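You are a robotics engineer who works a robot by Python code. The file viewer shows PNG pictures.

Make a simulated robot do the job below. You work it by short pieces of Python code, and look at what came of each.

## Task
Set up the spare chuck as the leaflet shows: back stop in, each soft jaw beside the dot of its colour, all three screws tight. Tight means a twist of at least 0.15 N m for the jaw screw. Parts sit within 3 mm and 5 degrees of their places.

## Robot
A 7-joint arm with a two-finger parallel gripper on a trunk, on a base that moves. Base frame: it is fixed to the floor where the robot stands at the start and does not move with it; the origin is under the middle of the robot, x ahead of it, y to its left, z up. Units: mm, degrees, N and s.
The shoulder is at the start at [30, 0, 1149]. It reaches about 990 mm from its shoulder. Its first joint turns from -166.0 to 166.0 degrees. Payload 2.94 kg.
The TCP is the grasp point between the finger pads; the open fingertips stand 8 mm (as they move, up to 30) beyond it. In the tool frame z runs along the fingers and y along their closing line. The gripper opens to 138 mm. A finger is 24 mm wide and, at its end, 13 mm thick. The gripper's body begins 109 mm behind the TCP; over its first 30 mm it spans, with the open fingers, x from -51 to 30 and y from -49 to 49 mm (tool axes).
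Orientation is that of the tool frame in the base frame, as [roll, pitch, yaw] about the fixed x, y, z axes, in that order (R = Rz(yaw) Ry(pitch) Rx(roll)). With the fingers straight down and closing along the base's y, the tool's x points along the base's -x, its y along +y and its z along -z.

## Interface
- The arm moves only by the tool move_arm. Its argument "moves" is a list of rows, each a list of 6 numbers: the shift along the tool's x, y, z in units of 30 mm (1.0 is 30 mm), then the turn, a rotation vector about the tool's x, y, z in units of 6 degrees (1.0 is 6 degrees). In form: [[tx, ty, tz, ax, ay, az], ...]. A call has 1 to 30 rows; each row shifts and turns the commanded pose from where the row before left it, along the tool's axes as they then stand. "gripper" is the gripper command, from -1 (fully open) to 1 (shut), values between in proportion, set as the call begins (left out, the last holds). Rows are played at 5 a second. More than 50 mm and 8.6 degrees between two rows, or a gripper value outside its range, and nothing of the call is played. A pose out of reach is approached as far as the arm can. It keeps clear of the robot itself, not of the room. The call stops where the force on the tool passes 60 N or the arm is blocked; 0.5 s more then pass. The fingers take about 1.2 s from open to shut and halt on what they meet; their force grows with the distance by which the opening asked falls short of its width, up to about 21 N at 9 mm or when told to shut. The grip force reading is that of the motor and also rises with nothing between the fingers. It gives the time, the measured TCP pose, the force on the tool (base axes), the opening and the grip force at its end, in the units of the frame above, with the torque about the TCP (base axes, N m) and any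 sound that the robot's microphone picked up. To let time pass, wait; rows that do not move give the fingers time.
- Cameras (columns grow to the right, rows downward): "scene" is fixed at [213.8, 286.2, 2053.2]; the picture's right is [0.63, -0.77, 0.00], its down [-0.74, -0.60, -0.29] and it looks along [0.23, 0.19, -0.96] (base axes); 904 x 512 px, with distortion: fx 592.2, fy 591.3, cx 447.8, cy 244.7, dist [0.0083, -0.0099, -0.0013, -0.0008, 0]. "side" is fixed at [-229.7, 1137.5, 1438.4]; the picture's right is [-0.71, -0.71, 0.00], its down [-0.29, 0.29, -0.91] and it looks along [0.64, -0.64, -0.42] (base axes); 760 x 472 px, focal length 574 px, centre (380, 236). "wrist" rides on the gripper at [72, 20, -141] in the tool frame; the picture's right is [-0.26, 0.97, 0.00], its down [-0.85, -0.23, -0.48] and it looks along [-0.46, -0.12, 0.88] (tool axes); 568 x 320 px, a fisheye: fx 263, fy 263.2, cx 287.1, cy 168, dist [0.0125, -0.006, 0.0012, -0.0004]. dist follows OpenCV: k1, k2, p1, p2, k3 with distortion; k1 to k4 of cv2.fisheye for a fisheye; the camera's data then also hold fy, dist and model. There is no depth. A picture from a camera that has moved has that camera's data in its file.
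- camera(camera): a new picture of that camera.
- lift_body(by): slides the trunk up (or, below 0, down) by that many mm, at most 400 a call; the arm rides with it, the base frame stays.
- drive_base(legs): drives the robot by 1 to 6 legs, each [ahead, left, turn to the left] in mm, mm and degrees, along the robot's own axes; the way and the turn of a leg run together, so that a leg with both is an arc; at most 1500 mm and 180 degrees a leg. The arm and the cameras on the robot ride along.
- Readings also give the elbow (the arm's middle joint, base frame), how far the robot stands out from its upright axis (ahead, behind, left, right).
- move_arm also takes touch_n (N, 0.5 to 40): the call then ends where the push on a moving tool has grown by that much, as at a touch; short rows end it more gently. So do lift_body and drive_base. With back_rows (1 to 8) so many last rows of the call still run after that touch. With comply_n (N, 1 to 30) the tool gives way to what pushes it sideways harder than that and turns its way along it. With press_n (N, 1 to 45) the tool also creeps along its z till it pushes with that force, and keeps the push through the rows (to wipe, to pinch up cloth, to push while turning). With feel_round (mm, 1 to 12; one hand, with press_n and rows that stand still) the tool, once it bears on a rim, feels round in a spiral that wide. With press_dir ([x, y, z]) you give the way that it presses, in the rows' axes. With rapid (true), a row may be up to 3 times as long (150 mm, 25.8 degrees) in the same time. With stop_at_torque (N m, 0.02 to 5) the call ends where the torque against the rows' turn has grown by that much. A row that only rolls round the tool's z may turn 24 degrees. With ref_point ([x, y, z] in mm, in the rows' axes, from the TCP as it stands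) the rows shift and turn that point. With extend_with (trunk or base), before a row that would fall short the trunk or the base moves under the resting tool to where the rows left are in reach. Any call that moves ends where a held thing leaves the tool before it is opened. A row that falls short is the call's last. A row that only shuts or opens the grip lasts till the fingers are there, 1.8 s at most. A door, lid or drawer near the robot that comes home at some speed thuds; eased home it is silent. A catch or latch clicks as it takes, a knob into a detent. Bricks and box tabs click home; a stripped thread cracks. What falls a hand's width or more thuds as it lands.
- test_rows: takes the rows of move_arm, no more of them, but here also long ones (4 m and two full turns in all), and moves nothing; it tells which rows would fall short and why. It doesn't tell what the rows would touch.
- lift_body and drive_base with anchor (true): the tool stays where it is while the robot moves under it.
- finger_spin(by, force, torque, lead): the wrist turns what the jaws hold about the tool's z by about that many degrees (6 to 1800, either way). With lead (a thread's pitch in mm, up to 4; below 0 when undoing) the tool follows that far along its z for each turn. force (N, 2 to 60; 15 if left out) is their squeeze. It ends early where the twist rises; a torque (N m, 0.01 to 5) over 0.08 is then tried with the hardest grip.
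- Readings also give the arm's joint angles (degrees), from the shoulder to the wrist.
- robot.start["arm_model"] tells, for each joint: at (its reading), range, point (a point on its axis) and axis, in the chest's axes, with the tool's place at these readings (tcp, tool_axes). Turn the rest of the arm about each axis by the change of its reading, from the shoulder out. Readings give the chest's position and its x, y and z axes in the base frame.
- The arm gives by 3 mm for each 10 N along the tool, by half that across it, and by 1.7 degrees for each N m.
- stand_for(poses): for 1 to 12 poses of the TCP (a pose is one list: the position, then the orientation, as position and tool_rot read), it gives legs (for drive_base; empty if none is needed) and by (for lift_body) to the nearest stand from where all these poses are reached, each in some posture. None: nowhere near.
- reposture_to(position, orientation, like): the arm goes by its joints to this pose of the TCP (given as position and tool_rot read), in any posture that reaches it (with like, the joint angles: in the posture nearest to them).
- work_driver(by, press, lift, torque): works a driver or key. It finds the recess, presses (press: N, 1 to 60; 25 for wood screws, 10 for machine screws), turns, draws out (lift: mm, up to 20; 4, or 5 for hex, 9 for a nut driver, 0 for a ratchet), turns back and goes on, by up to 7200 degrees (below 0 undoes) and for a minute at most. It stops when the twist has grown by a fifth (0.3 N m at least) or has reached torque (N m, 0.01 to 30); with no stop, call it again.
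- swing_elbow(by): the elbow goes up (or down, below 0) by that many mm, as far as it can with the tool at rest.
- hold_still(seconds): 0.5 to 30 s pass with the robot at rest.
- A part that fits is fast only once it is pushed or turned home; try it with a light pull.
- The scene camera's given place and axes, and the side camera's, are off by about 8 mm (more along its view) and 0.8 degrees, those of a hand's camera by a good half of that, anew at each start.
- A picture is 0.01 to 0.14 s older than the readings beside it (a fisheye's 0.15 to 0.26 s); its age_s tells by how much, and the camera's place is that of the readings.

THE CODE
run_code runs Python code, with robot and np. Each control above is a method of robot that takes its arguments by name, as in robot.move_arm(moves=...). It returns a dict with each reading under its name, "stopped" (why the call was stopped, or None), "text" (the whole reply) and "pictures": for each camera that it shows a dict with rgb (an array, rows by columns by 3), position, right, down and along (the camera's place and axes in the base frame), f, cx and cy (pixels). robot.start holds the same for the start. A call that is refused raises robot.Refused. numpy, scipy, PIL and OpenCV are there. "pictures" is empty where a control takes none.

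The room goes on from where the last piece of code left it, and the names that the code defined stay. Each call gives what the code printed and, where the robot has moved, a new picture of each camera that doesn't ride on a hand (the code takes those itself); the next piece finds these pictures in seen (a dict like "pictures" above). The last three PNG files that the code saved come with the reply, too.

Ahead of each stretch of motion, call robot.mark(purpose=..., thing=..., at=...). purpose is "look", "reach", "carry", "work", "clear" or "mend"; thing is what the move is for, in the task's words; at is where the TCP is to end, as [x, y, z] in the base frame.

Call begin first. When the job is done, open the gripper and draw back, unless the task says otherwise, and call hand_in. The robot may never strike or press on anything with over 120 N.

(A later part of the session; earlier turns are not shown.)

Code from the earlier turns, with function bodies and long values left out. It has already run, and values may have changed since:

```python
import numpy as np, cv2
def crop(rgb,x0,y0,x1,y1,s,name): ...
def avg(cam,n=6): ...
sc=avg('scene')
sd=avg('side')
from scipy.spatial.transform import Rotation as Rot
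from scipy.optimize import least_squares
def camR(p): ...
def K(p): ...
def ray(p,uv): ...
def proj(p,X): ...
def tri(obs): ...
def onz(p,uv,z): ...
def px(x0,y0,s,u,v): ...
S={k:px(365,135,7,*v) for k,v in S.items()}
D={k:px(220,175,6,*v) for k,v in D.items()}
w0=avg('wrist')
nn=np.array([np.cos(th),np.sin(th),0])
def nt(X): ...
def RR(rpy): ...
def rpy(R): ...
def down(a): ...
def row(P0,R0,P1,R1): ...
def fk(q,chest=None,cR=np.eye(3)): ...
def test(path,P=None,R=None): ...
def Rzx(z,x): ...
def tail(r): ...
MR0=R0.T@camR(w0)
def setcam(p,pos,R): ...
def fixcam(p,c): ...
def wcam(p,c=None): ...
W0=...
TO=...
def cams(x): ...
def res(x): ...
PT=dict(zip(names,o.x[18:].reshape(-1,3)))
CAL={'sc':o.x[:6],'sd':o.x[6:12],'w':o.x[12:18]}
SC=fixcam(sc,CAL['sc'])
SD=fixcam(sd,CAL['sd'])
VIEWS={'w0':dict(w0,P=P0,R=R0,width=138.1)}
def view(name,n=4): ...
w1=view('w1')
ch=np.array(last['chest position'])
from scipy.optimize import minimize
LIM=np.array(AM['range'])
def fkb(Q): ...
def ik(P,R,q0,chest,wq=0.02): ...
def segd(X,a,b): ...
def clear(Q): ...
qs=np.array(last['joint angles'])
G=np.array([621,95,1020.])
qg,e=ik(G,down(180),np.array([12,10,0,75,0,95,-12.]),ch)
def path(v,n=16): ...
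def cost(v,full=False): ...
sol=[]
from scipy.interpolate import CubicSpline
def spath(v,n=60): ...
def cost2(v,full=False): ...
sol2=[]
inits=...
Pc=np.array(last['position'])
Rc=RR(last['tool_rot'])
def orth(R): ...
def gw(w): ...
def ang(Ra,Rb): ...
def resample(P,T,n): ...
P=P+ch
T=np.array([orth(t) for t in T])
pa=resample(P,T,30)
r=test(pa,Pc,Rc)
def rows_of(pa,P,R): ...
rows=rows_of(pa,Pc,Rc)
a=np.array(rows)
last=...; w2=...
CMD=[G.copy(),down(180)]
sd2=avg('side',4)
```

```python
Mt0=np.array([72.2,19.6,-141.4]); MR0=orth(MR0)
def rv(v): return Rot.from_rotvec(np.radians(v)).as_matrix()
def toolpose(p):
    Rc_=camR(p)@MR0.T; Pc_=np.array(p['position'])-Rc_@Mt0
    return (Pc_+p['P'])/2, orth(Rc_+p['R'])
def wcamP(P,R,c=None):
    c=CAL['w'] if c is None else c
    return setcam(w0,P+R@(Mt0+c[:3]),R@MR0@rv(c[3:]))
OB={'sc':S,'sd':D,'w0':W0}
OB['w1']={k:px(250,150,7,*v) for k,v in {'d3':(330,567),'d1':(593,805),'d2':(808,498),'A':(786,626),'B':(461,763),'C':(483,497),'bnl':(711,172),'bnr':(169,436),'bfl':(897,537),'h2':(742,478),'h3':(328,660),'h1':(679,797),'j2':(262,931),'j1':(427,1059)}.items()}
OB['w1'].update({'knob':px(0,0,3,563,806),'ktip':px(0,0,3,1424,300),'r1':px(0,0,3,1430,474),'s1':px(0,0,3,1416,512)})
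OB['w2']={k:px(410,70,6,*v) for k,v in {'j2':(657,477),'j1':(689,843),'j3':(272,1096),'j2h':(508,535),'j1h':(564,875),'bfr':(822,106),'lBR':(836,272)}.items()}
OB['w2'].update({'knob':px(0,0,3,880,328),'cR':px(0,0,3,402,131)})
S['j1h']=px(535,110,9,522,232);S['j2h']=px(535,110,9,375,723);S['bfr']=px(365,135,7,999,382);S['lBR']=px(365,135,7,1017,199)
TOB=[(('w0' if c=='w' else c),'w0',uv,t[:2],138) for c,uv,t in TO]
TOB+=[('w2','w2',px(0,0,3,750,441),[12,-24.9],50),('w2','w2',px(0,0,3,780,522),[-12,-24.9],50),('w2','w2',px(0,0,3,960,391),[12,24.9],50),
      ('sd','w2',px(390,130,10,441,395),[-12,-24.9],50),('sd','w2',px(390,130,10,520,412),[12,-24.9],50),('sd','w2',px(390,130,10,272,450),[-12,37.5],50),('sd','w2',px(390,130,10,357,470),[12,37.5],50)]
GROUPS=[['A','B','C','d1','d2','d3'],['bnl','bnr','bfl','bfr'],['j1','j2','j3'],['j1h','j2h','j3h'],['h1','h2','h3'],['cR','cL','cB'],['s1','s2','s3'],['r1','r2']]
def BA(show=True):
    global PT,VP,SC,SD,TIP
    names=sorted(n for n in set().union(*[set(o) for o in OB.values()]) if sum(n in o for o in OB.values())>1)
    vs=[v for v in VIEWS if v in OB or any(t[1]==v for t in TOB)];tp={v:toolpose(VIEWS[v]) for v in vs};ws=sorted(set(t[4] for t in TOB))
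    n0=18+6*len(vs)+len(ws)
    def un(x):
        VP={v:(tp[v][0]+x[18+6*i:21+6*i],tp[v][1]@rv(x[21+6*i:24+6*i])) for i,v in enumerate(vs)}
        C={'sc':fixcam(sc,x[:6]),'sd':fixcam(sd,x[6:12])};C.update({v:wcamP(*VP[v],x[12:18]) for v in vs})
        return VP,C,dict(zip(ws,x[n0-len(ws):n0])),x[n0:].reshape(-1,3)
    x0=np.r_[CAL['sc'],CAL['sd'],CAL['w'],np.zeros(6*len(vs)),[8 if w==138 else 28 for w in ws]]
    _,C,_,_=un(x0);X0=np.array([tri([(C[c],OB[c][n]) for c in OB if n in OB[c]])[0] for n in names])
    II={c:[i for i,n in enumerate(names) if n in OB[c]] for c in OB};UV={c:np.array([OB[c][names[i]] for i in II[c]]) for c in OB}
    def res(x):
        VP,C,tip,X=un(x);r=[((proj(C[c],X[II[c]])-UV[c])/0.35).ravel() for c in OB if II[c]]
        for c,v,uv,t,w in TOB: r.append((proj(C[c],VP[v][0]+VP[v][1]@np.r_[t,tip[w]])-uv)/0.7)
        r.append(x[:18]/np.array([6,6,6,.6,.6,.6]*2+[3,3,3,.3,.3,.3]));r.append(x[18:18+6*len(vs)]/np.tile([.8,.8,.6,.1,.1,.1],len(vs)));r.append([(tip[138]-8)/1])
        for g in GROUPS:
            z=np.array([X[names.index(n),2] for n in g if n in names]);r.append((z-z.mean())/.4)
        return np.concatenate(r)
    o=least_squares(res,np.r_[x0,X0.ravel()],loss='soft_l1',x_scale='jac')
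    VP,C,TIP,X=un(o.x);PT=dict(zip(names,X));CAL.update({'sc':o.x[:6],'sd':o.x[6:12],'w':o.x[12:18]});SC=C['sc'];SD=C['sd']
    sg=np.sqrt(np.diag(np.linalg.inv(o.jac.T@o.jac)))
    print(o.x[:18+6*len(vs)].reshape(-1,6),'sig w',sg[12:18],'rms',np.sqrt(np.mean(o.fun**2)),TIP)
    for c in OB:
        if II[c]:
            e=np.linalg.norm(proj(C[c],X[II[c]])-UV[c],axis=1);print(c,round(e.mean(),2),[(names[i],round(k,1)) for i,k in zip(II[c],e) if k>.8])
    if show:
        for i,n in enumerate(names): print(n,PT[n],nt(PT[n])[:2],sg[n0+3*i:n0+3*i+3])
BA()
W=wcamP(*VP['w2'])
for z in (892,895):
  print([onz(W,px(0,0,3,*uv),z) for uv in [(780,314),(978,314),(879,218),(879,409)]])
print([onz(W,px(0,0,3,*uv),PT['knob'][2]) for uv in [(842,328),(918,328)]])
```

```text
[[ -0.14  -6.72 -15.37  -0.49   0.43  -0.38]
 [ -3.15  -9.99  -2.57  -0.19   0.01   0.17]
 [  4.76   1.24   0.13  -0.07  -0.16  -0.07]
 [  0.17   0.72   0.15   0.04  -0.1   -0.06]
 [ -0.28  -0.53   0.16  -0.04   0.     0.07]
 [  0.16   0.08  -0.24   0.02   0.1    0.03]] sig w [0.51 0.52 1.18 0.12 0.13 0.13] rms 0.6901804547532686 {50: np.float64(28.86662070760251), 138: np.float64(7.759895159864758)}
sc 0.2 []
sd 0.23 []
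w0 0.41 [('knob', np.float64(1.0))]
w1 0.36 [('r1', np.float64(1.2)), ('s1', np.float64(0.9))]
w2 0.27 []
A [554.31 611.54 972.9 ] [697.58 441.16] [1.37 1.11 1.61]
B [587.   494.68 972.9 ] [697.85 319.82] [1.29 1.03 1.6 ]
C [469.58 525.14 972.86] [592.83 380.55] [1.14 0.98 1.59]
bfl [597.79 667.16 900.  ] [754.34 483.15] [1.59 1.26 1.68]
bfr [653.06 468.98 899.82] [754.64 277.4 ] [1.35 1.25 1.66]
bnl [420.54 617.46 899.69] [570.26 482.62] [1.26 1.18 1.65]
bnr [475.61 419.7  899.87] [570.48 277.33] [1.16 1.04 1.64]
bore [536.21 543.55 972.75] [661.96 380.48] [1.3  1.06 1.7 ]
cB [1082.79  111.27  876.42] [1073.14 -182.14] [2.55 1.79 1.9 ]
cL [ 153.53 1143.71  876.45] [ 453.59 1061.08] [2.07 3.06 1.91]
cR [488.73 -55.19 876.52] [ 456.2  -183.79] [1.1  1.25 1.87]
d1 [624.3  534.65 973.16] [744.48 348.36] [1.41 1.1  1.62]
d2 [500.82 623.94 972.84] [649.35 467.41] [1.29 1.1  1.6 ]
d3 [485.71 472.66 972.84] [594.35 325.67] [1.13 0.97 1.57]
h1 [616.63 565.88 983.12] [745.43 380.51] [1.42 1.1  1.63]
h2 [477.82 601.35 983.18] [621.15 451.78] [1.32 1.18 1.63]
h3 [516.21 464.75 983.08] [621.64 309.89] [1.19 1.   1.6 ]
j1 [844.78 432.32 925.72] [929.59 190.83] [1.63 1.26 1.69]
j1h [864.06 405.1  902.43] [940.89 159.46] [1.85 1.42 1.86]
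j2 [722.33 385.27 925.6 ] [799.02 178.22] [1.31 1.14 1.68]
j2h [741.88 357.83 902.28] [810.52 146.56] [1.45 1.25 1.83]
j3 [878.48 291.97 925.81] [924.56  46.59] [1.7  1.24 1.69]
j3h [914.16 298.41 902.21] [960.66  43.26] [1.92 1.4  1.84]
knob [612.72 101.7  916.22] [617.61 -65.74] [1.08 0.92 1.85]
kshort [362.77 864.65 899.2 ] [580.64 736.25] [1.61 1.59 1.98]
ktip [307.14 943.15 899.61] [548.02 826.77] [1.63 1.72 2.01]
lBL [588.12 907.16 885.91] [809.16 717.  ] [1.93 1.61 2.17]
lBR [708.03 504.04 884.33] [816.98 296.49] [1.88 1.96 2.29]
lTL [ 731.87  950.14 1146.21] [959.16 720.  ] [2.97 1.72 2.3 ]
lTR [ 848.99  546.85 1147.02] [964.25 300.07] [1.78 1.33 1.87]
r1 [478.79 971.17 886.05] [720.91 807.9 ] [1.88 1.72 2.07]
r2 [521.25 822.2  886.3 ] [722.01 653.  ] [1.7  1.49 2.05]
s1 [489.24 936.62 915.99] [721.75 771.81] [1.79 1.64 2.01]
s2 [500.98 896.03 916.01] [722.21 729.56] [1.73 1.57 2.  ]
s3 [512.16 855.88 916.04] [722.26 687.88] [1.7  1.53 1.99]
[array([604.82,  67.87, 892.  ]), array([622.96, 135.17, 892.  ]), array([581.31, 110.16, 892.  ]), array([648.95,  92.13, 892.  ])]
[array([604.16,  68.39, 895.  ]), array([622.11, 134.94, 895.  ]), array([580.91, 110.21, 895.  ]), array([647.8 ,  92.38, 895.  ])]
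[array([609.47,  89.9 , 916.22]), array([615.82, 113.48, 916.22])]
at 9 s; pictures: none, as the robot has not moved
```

```python
from scipy.spatial.transform import Slerp
def plan(way,speed=40,rot=8.0,blend=40,start=None):
    # way: list of (P,R); polyline with rounded corners, eased at the ends
    st=CMD if start is None else start
    Ps=[np.array(st[0],float)]+[np.array(w[0],float) for w in way];Rs=[st[1]]+[w[1] for w in way]
    P=[];T=[]
    L=[max(np.linalg.norm(Ps[i+1]-Ps[i]),ang(Rs[i],Rs[i+1])*speed/rot,1e-3) for i in range(len(way))]
    def at(i,s): return Ps[i]+(Ps[i+1]-Ps[i])*s, Rs[i]@Rot.from_rotvec(s*Rot.from_matrix(Rs[i].T@Rs[i+1]).as_rotvec()).as_matrix()
    b=[0]+[min(blend,L[i]*.45,L[i+1]*.45) for i in range(len(way)-1)]+[0]
    for i in range(len(way)):
        for s in np.linspace(b[i]/L[i],1-b[i+1]/L[i],200): p,t=at(i,s);P.append(p);T.append(t)
        if i<len(way)-1:
            for u in np.linspace(0,1,60)[1:-1]:
                p1,t1=at(i,1-b[i+1]/L[i]*(1-u));p2,t2=at(i+1,b[i+1]/L[i+1]*u)
                P.append(p1+(p2-p1)*u);T.append(t1@Rot.from_rotvec(u*Rot.from_matrix(t1.T@t2).as_rotvec()).as_matrix())
    d=np.array([max(np.linalg.norm(P[i+1]-P[i])/speed,ang(T[i],T[i+1])/rot) for i in range(len(P)-1)]);s=np.r_[0,np.cumsum(d)]
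    n=int(np.ceil(s[-1]+1)) if s[-1]>1 else 1
    w=np.ones(n)
    if n>2: w[0]=w[-1]=.5
    idx=np.searchsorted(s,np.cumsum(w)/w.sum()*s[-1]-1e-9).clip(0,len(P)-1)
    pa=[(P[i],T[i]) for i in idx];pa[-1]=(Ps[-1],Rs[-1]);return pa
def brief(r): print({k:r.get(k) for k in('stopped','time_s','position','tool_rot','ft_force','ft_torque','gripper_width','finger_force','joint angles')},{k:v for k,v in r.items() if k not in robot.start})
def go(way,grip=None,speed=40,rot=8.0,blend=40,**kw):
    global last,CMD
    rows=rows_of(plan(way,speed,rot,blend),*CMD)
    if grip is not None: kw['gripper']=gw(grip)
    for i in range(0,len(rows),30):
        last=robot.move_arm(moves=rows[i:i+30],**kw)
        if last['stopped']: break
    if last['stopped']: CMD=[np.array(last['position']),way[-1][1] if ang(way[-1][1],RR(last['tool_rot']))<1 else RR(last['tool_rot'])]
    else: CMD=[np.array(way[-1][0],float),way[-1][1]]
    brief(last);print('rows',len(rows),'err',np.array(last['position'])-way[-1][0],round(ang(RR(last['tool_rot']),way[-1][1]),2));return last
def grip(w,n=1):
    global last
    last=robot.move_arm(moves=[[0]*6]*n,gripper=gw(w));brief(last);return last
def tst(way,**k):
    pa=plan(way,**k)
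    if len(pa)>30: pa=[pa[i] for i in np.linspace(0,len(pa)-1,30).round().astype(int)]
    return test(pa,*CMD)['text']
robot.mark(purpose='reach',thing='back stop',at=[613,101.6,932])
go([([612.5,102,975],down(180)),([612.5,102,931.5],down(180))],speed=25)
w3=view('w3');print(toolpose(w3)[0])
```

```text
{'stopped': None, 'time_s': 11.4, 'position': [616.1, 102.3, 932.6], 'tool_rot': [179.9, 0.1, 179.9], 'ft_force': [0.0, 0.0, 0.9], 'ft_torque': [0.0, 0.0, 0.01], 'gripper_width': 49.7, 'finger_force': 0.0, 'joint angles': [-109.9, -63.9, -97.1, 119.7, -69.8, 71.5, 44.7]} {"joints allow a turn about the tool's z of": [160.0, -220.0]}
rows 5 err [3.6 0.3 1.1] 0.17
[615.53 102.34 932.25]
at 11 s; pictures: scene, side, w.png
```

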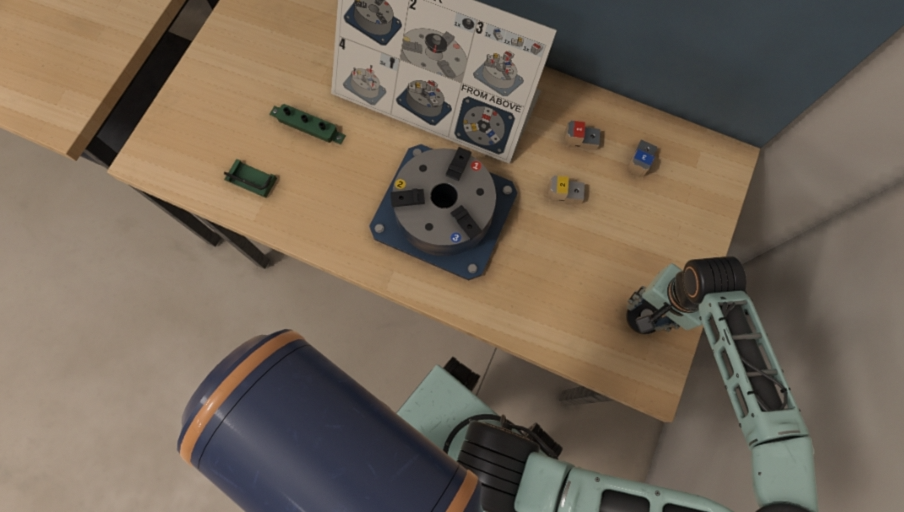

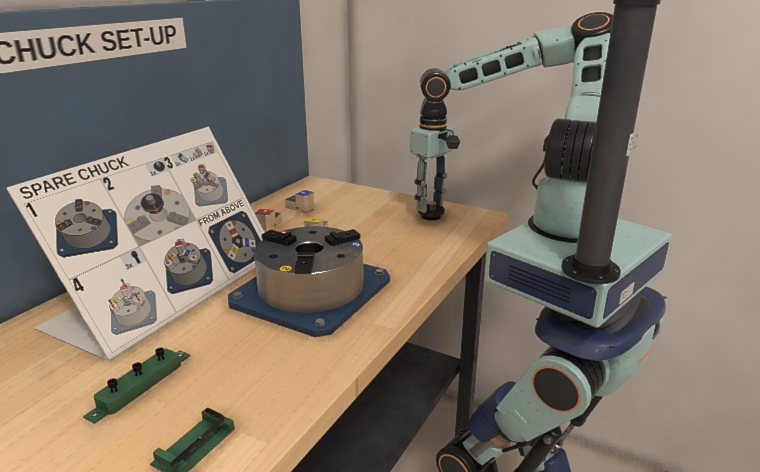

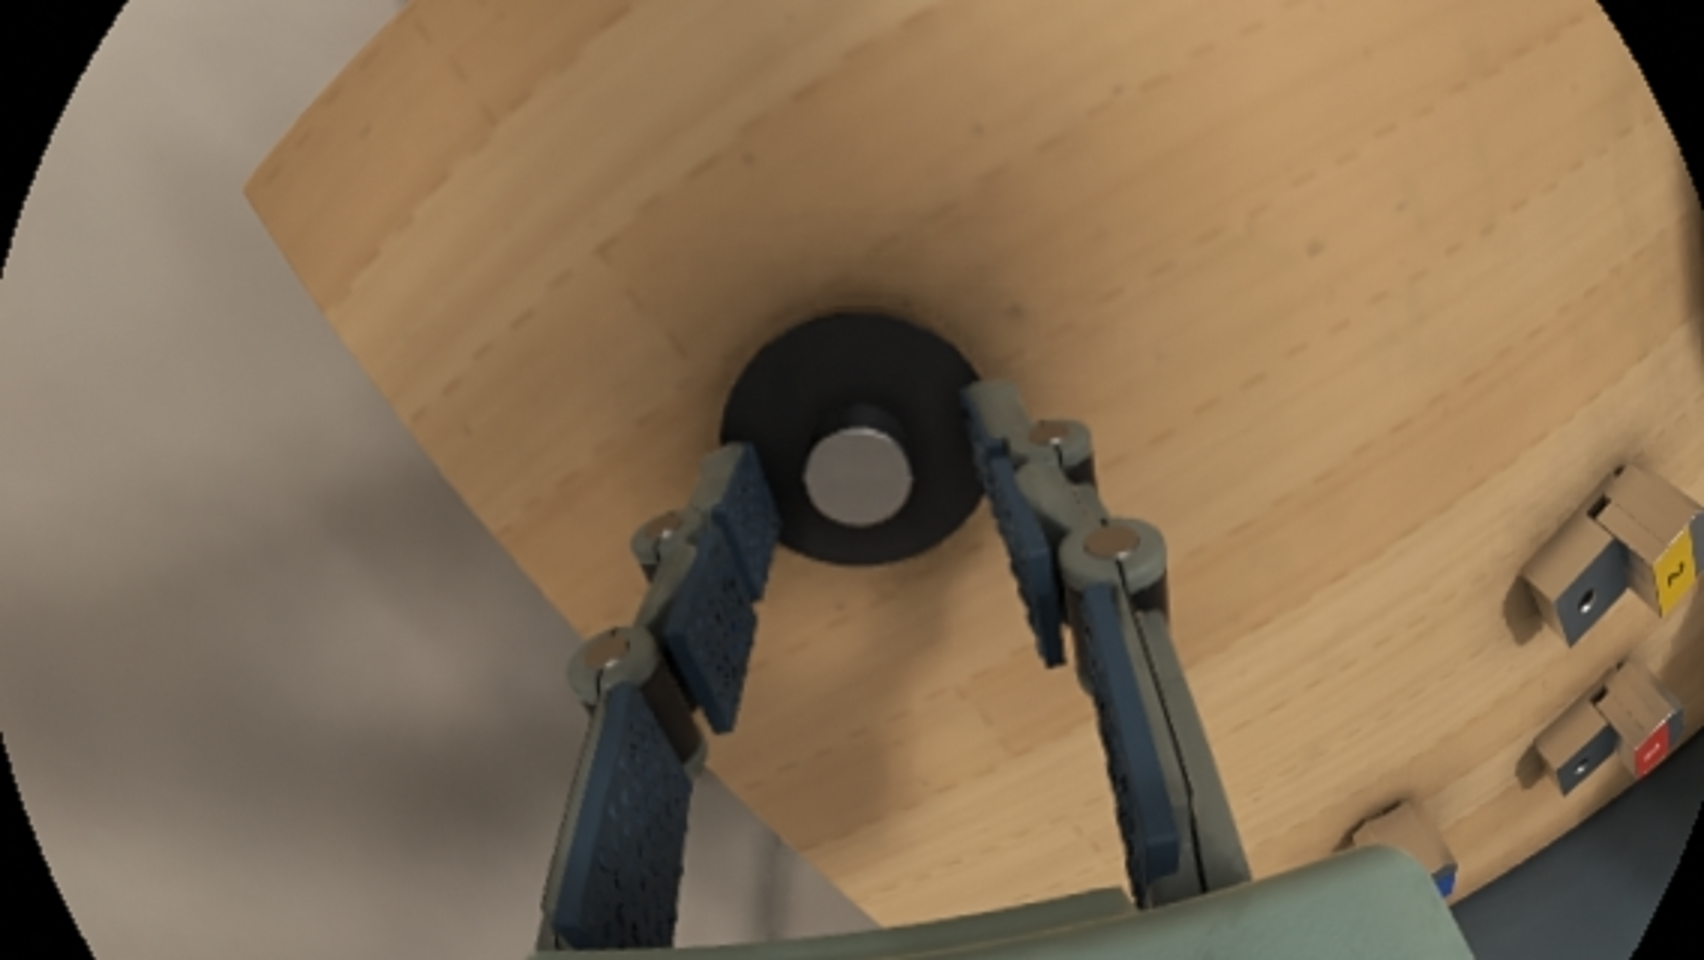

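```python
from scipy.ndimage import map_coordinates, gaussian_filter1d
def edges(rgb,uv,nrm,rng_=2.5,minc=6):
    s=np.arange(-rng_-1.5,rng_+1.51,.1);im=rgb.astype(float);out=[];ok=[]
    for p,n in zip(uv,nrm):
        q=p+s[:,None]*n
        if q[:,0].min()<1 or q[:,1].min()<1 or q[:,0].max()>im.shape[1]-2 or q[:,1].max()>im.shape[0]-2: out.append(p);ok.append(False);continue
        pr=np.stack([map_coordinates(im[:,:,c],[q[:,1],q[:,0]],order=1) for c in range(3)],1)
        g=np.linalg.norm(gaussian_filter1d(pr,5,axis=0,order=1),axis=1)*10/1.732
        m=np.abs(s)<=rng_;i=np.where(m)[0][np.argmax(g[m])]
        good=g[i]>minc and g[i]>=g[i-1] and g[i]>=g[i+1]
        d=.5*(g[i-1]-g[i+1])/(g[i-1]-2*g[i]+g[i+1]-1e-12) if good else 0
        out.append(p+(s[i]+d*.1)*n);ok.append(good)
    return np.array(out),np.array(ok)
def circ(c,r,n=48,a0=0,a1=360):
    a=np.radians(np.linspace(a0,a1,n,endpoint=(a1-a0)<360));return np.array(c,float)+r*np.c_[np.cos(a),np.sin(a),0*a],np.c_[-np.sin(a),np.cos(a),0*a]
def nrm2(cam,X,Tn):
    uv=proj(cam,X);d=proj(cam,X+.1*Tn)-uv;d/=np.linalg.norm(d,axis=1)[:,None];return uv,np.c_[d[:,1],-d[:,0]]
def fitcirc(cam,rgb,c,r,rng_=(4,2,1.2),minc=5,fixr=False,n=60,arc=(0,360)):
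    c=np.array(c,float)
    for g in rng_:
        uv,nr=nrm2(cam,*circ(c,r,n,*arc));e,ok=edges(rgb,uv,nr,g,minc);X=onz(cam,e[ok],c[2])
        o=least_squares(lambda x:np.hypot(X[:,0]-x[0],X[:,1]-x[1])-(r if fixr else x[2]),[c[0],c[1],r],loss='cauchy',f_scale=.25)
        c[:2]=o.x[:2];r=r if fixr else o.x[2]
    return c,round(r,2),int((np.abs(o.fun)<.5).sum()),round(float(np.median(np.abs(o.fun))),2)
W2=wcamP(*VP['w2']);W3=wcamP(*toolpose(w3))
for z in (913,916,919): print('knob',fitcirc(W2,w2['rgb'],[613,101.7,z],12),fitcirc(W3,w3['rgb'],[613,101.7,z],12))
for z in (895,898,901): print('flange',fitcirc(W2,w2['rgb'],[613,101.7,z],34),fitcirc(W3,w3['rgb'],[613,101.7,z],34))
```

```text
knob (array([613.91, 101.28, 913.  ]), np.float64(12.32), 59, 0.08) (array([615.45, 100.91, 913.  ]), np.float64(12.26), 60, 0.1)
knob (array([613.09, 101.44, 916.  ]), np.float64(12.17), 59, 0.08) (array([614.01, 101.33, 916.  ]), np.float64(12.03), 60, 0.1)
knob (array([612.27, 101.6 , 919.  ]), np.float64(12.02), 59, 0.08) (array([612.57, 101.74, 919.  ]), np.float64(11.8), 60, 0.1)
flange (array([614.58, 101.12, 895.  ]), np.float64(34.46), 59, 0.1) (array([616.24, 100.79, 895.  ]), np.float64(34.72), 45, 0.12)
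flange (array([613.81, 101.28, 898.  ]), np.float64(34.07), 59, 0.1) (array([614.93, 101.16, 898.  ]), np.float64(34.14), 45, 0.12)
flange (array([613.03, 101.43, 901.  ]), np.float64(33.68), 59, 0.09) (array([613.63, 101.54, 901.  ]), np.float64(33.56), 45, 0.11)
at 11 s; pictures: none, as the robot has not moved
```

```python
CMD=[np.array([615.2,102.2,932.3]),down(180)]
grip(0)
if 18<last['gripper_width']<27:
    robot.mark(purpose='carry',thing='back stop',at=[536,543.5,1060])
    go([([615,102.2,965],down(180)),([610,130,1050],down(183))],speed=35)
    w4=view('w4')
    ch=np.array([179.5,184,1149])
    qa=np.array(last['joint angles']);qb,e=ik(np.array([536,543.5,1062]),down(200),np.array([-47,15,0,100,0,60,27.]),ch);print(qb,e)
    Q=qa+np.linspace(0,1,11)[:,None]*(qb-qa);c,P,T=clear(Q);print(np.c_[P+ch,T[:,:,2],c])
    print(tst([([536,543.5,1062],down(200))]))
```

```text
{'stopped': None, 'time_s': 12.2, 'position': [615.9, 102.1, 932.6], 'tool_rot': [179.9, 0.1, 179.9], 'ft_force': [-0.9, -0.7, 0.0], 'ft_torque': [-0.01, 0.01, -0.03], 'gripper_width': 23.6, 'finger_force': 21.0, 'joint angles': [-109.9, -63.9, -97.1, 119.7, -69.8, 71.6, 44.8]} {'mean force': [-0.24, -0.38, 0.03], "joints allow a turn about the tool's z of": [160.0, -220.0]}
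{'stopped': None, 'time_s': 13.6, 'position': [608.5, 129.7, 1050.4], 'tool_rot': [179.9, 0.1, -176.8], 'ft_force': [-0.2, -0.4, -4.6], 'ft_torque': [-0.04, -0.03, -0.01], 'gripper_width': 23.6, 'finger_force': 20.9, 'joint angles': [-108.0, -56.5, -82.3, 115.6, -56.6, 81.9, 40.4]} {"joints allow a turn about the tool's z of": [170.0, -220.0]}
rows 5 err [-1.5 -0.3  0.4] 0.25
[-47.62  21.22   0.18  97.52  -0.07  61.27  27.82] 0.0009123373818590848
[[ 607.52  131.68 1050.07    0.      0.     -1.    173.41]
 [ 615.52  140.26 1120.3     0.13    0.01   -0.99  203.42]
 [ 615.24  162.38 1181.14    0.23   -0.     -0.97  200.26]
 [ 610.03  197.86 1227.65    0.31   -0.02   -0.95  161.79]
 [ 602.86  244.44 1255.98    0.36   -0.03   -0.93  108.02]
 [ 595.63  298.33 1263.88    0.38   -0.05   -0.92   58.31]
 [ 588.8   354.98 1251.14    0.37   -0.05   -0.93   18.74]
 [ 581.39  410.1  1219.76    0.32   -0.06   -0.94    0.01]
 [ 571.41  460.53 1173.77    0.25   -0.05   -0.97   10.62]
 [ 556.73  504.84 1118.92    0.14   -0.03   -0.99   42.7 ]
 [ 536.    543.5  1062.      0.      0.     -1.     83.61]]
would fall short: row 10, 11, 12 (row 10: joint 1 at its end (1 is at the shoulder); short by 5.0 mm and 0.0 degrees; another posture of the arm reaches the last pose; with extend_with the robot looks for a place from which the rows are in reach)
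at 14 s; pictures: scene, side, w.png
```

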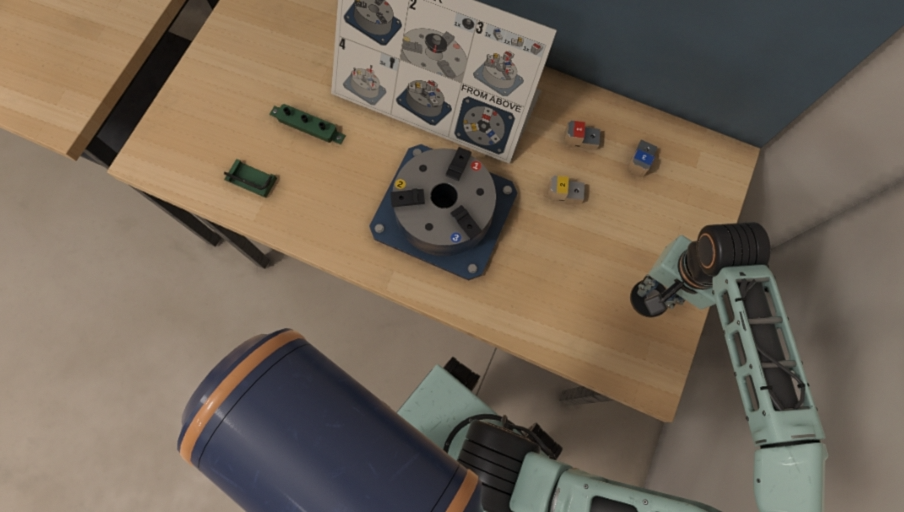

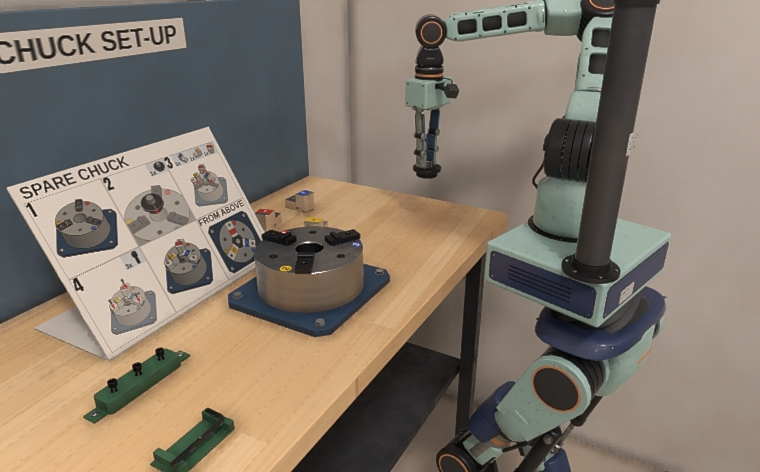

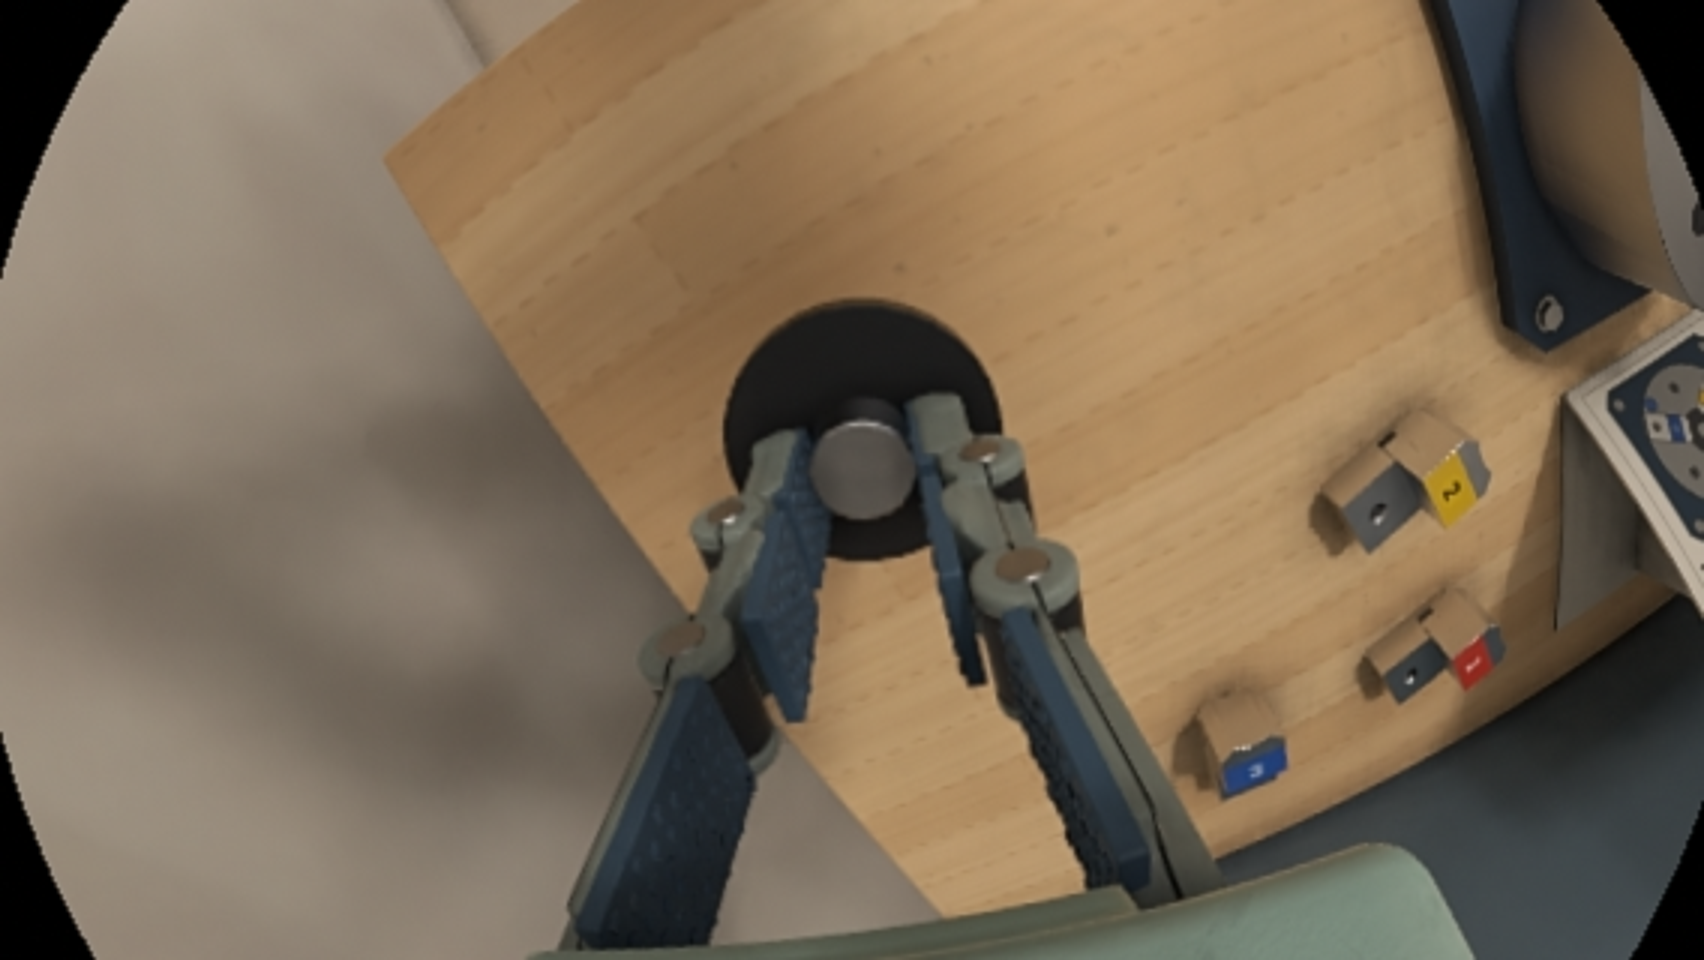

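```python
def ikq1(P,R,q1,q0):
    def f(x):
        q=np.r_[q1,x];p,T,_=fkb(q);return np.r_[p[0]+ch-P,300*Rot.from_matrix(R.T@T[0]).as_rotvec()]
    o=least_squares(f,q0,bounds=(LIM[1:,0],LIM[1:,1]));return np.r_[q1,o.x],np.linalg.norm(o.fun)
for tgt in ([536,543.5,1062],[540,450,1062],[550,350,1062],[520,280,1080]):
  x=np.array([15,0,100,0,60,27.])
  for q1 in (-60,-45,-30,-20,-10,0,10,20,30):
    qb,e=ikq1(np.array(tgt,float),down(200),q1,x)
    if e>.1: continue
    x=qb[1:];Q=qa+np.linspace(0,1,31)[:,None]*(qb-qa);c,P,T=clear(Q)
    print(tgt,qb.round(),'dev',segd(P,P[0],P[-1]).max().round(),'tilt',np.degrees(np.arccos(-T[:,2,2].clip(-1,1))).max().round(),'clr',c.min().round(),'zmin',(P[:,2].min()+ch[2]).round(),'nmax',((P+ch)@nn).max().round())
```

```text
[536, 543.5, 1062] [-60.  22. -15.  98.   6.  62.  22.] dev 190.0 tilt 18.0 clr 1.0 zmin 1050.0 nmax 670.0
[536, 543.5, 1062] [-45.  21.   3.  98.  -1.  61.  29.] dev 214.0 tilt 24.0 clr -1.0 zmin 1050.0 nmax 675.0
[536, 543.5, 1062] [-30.  23.  23.  98. -10.  62.  36.] dev 236.0 tilt 29.0 clr -4.0 zmin 1050.0 nmax 680.0
[536, 543.5, 1062] [-20.  25.  36.  98. -16.  63.  41.] dev 250.0 tilt 33.0 clr -6.0 zmin 1050.0 nmax 684.0
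[536, 543.5, 1062] [-10.  29.  50.  98. -24.  65.  47.] dev 264.0 tilt 38.0 clr -8.0 zmin 1050.0 nmax 688.0
[536, 543.5, 1062] [  0.  39.  69.  98. -38.  71.  58.] dev 277.0 tilt 46.0 clr -9.0 zmin 1050.0 nmax 695.0
[540, 450, 1062] [-60.  13. -24. 110.   6.  58.  13.] dev 148.0 tilt 13.0 clr 4.0 zmin 1050.0 nmax 643.0
[540, 450, 1062] [-45.  12.  -7. 110.   2.  57.  17.] dev 171.0 tilt 18.0 clr 1.0 zmin 1050.0 nmax 646.0
[540, 450, 1062] [-30.  13.  10. 110.  -3.  58.  21.] dev 193.0 tilt 23.0 clr -3.0 zmin 1050.0 nmax 649.0
[540, 450, 1062] [-20.  13.  21. 110.  -6.  58.  24.] dev 206.0 tilt 26.0 clr -6.0 zmin 1050.0 nmax 651.0
[540, 450, 1062] [-10.  14.  33. 110.  -9.  58.  27.] dev 220.0 tilt 29.0 clr -10.0 zmin 1050.0 nmax 653.0
[540, 450, 1062] [  0.  17.  45. 110. -14.  59.  31.] dev 232.0 tilt 32.0 clr -13.0 zmin 1050.0 nmax 656.0
[540, 450, 1062] [ 10.  21.  58. 110. -20.  60.  37.] dev 244.0 tilt 37.0 clr -15.0 zmin 1050.0 nmax 660.0
[540, 450, 1062] [ 20.  31.  76. 110. -33.  65.  49.] dev 255.0 tilt 43.0 clr -15.0 zmin 1050.0 nmax 668.0
[550, 350, 1062] [-60.   7. -36. 119.   5.  56.   1.] dev 113.0 tilt 9.0 clr 8.0 zmin 1050.0 nmax 624.0
[550, 350, 1062] [-45.   6. -20. 119.   3.  56.   3.] dev 135.0 tilt 13.0 clr 5.0 zmin 1050.0 nmax 624.0
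[550, 350, 1062] [-30.   6.  -4. 119.   1.  56.   5.] dev 157.0 tilt 17.0 clr -1.0 zmin 1050.0 nmax 625.0
[550, 350, 1062] [-20.   6.   6. 119.  -1.  56.   7.] dev 170.0 tilt 20.0 clr -5.0 zmin 1050.0 nmax 626.0
[550, 350, 1062] [-10.   6.  17. 119.  -2.  56.   8.] dev 184.0 tilt 22.0 clr -10.0 zmin 1050.0 nmax 626.0
[550, 350, 1062] [  0.   7.  28. 119.  -4.  56.  10.] dev 197.0 tilt 25.0 clr -15.0 zmin 1050.0 nmax 627.0
[550, 350, 1062] [ 10.   7.  38. 119.  -6.  56.  11.] dev 209.0 tilt 27.0 clr -20.0 zmin 1050.0 nmax 627.0
[550, 350, 1062] [ 20.   9.  50. 119.  -8.  56.  14.] dev 220.0 tilt 30.0 clr -24.0 zmin 1050.0 nmax 628.0
[550, 350, 1062] [ 30.  11.  61. 119. -12.  57.  17.] dev 232.0 tilt 33.0 clr -27.0 zmin 1050.0 nmax 630.0
[520, 280, 1080] [-60.  -5. -41. 126.  -4.  58.   1.] dev 81.0 tilt 7.0 clr 10.0 zmin 1050.0 nmax 621.0
[520, 280, 1080] [-45.  -4. -27. 126.  -2.  58.  -0.] dev 102.0 tilt 10.0 clr 4.0 zmin 1050.0 nmax 621.0
[520, 280, 1080] [-30.  -4. -12. 126.  -1.  58.  -2.] dev 123.0 tilt 13.0 clr -3.0 zmin 1050.0 nmax 621.0
[520, 280, 1080] [-20.  -4.  -3. 126.  -0.  58.  -3.] dev 137.0 tilt 15.0 clr -9.0 zmin 1050.0 nmax 621.0
[520, 280, 1080] [-10.  -4.   7. 126.   1.  58.  -3.] dev 150.0 tilt 17.0 clr -16.0 zmin 1050.0 nmax 621.0
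[520, 280, 1080] [  0.  -4.  17. 126.   1.  58.  -4.] dev 163.0 tilt 19.0 clr -22.0 zmin 1050.0 nmax 621.0
[520, 280, 1080] [ 10.  -4.  26. 126.   2.  58.  -5.] dev 176.0 tilt 21.0 clr -30.0 zmin 1050.0 nmax 621.0
[520, 280, 1080] [ 20.  -5.  36. 126.   3.  58.  -6.] dev 188.0 tilt 23.0 clr -36.0 zmin 1050.0 nmax 621.0
[520, 280, 1080] [ 30.  -5.  45. 126.   4.  58.  -8.] dev 199.0 tilt 25.0 clr -43.0 zmin 1050.0 nmax 621.0
at 14 s; pictures: none, as the robot has not moved
```

```python
tgt=np.array([535,543,1062.])
qb,e=ikq1(tgt,down(200),-62,np.array([22,-15,98,6,62,22.]))
robot.mark(purpose='carry',thing='back stop',at=list(tgt))
try:
    last=robot.reposture_to(position=list(tgt),orientation=[float(a) for a in rpy(down(200))],like=[float(a) for a in qb]);brief(last)
    CMD=[tgt,down(200)];w5=view('w5')
except robot.Refused as e: print('refused',e)
```

```text
refused it found no way there; nothing moved
at 14 s; pictures: scene, side
```

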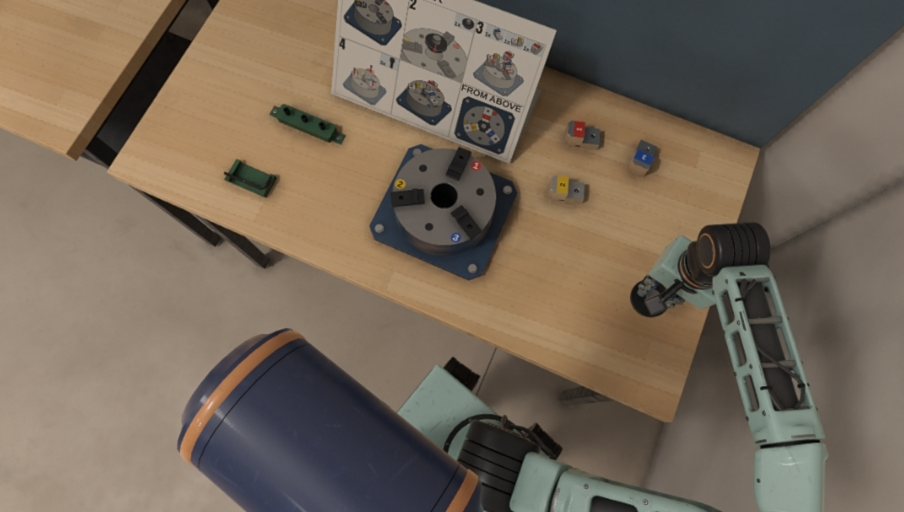

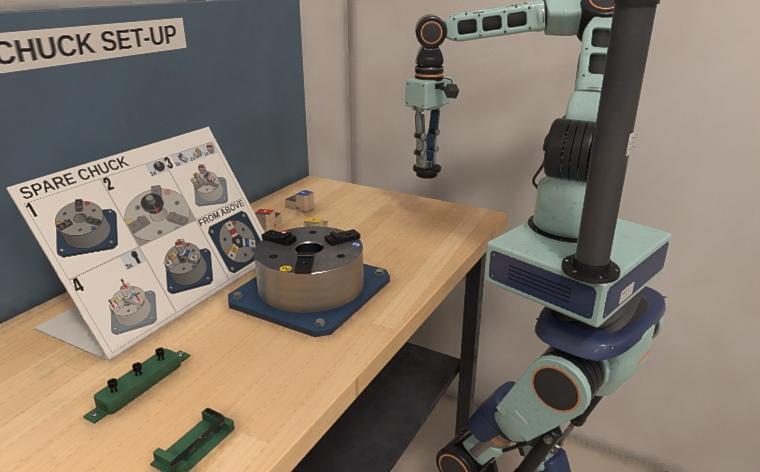

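```python
done=False
for tg,q1 in (([560,430,1062],-42),([575,350,1062],-32),([590,280,1060],-24),([600,220,1058],-16),([610,170,1055],-8)):
    tg=np.array(tg,float);qb,e=ikq1(tg,down(190),q1,np.array([10,-10,110,3,58,10.]))
    Q=qa+np.linspace(0,1,31)[:,None]*(qb-qa);c,P,T=clear(Q);print(tg,qb.round(),e.round(2),segd(P,P[0],P[-1]).max().round(),c.min().round())
    try:
        last=robot.reposture_to(position=list(tg),orientation=[float(a) for a in rpy(down(190))],like=[float(a) for a in qb]);brief(last)
        CMD=[tg,down(190)];done=True;break
    except robot.Refused as e: print('refused',e)
if done:
    w5=view('w5');print(toolpose(w5)[0]);print(tst([(tgt,down(200))]))
```

```text
[ 560.  430. 1062.] [-42.  13.  -8. 109.   2.  58.  23.] 0.0 172.0 2.0
{'stopped': None, 'time_s': 18.3, 'position': [559.5, 430.0, 1061.1], 'tool_rot': [-179.8, -0.1, -170.1], 'ft_force': [0.1, -0.5, -5.1], 'ft_torque': [-0.02, -0.03, -0.01], 'gripper_width': 23.6, 'finger_force': 21.0, 'joint angles': [-42.7, 13.1, -8.3, 109.2, 2.0, 58.0, 23.6]} {}
[ 559.78  430.   1062.14]
every row is in reach
at 18 s; pictures: scene, side, w.png
```

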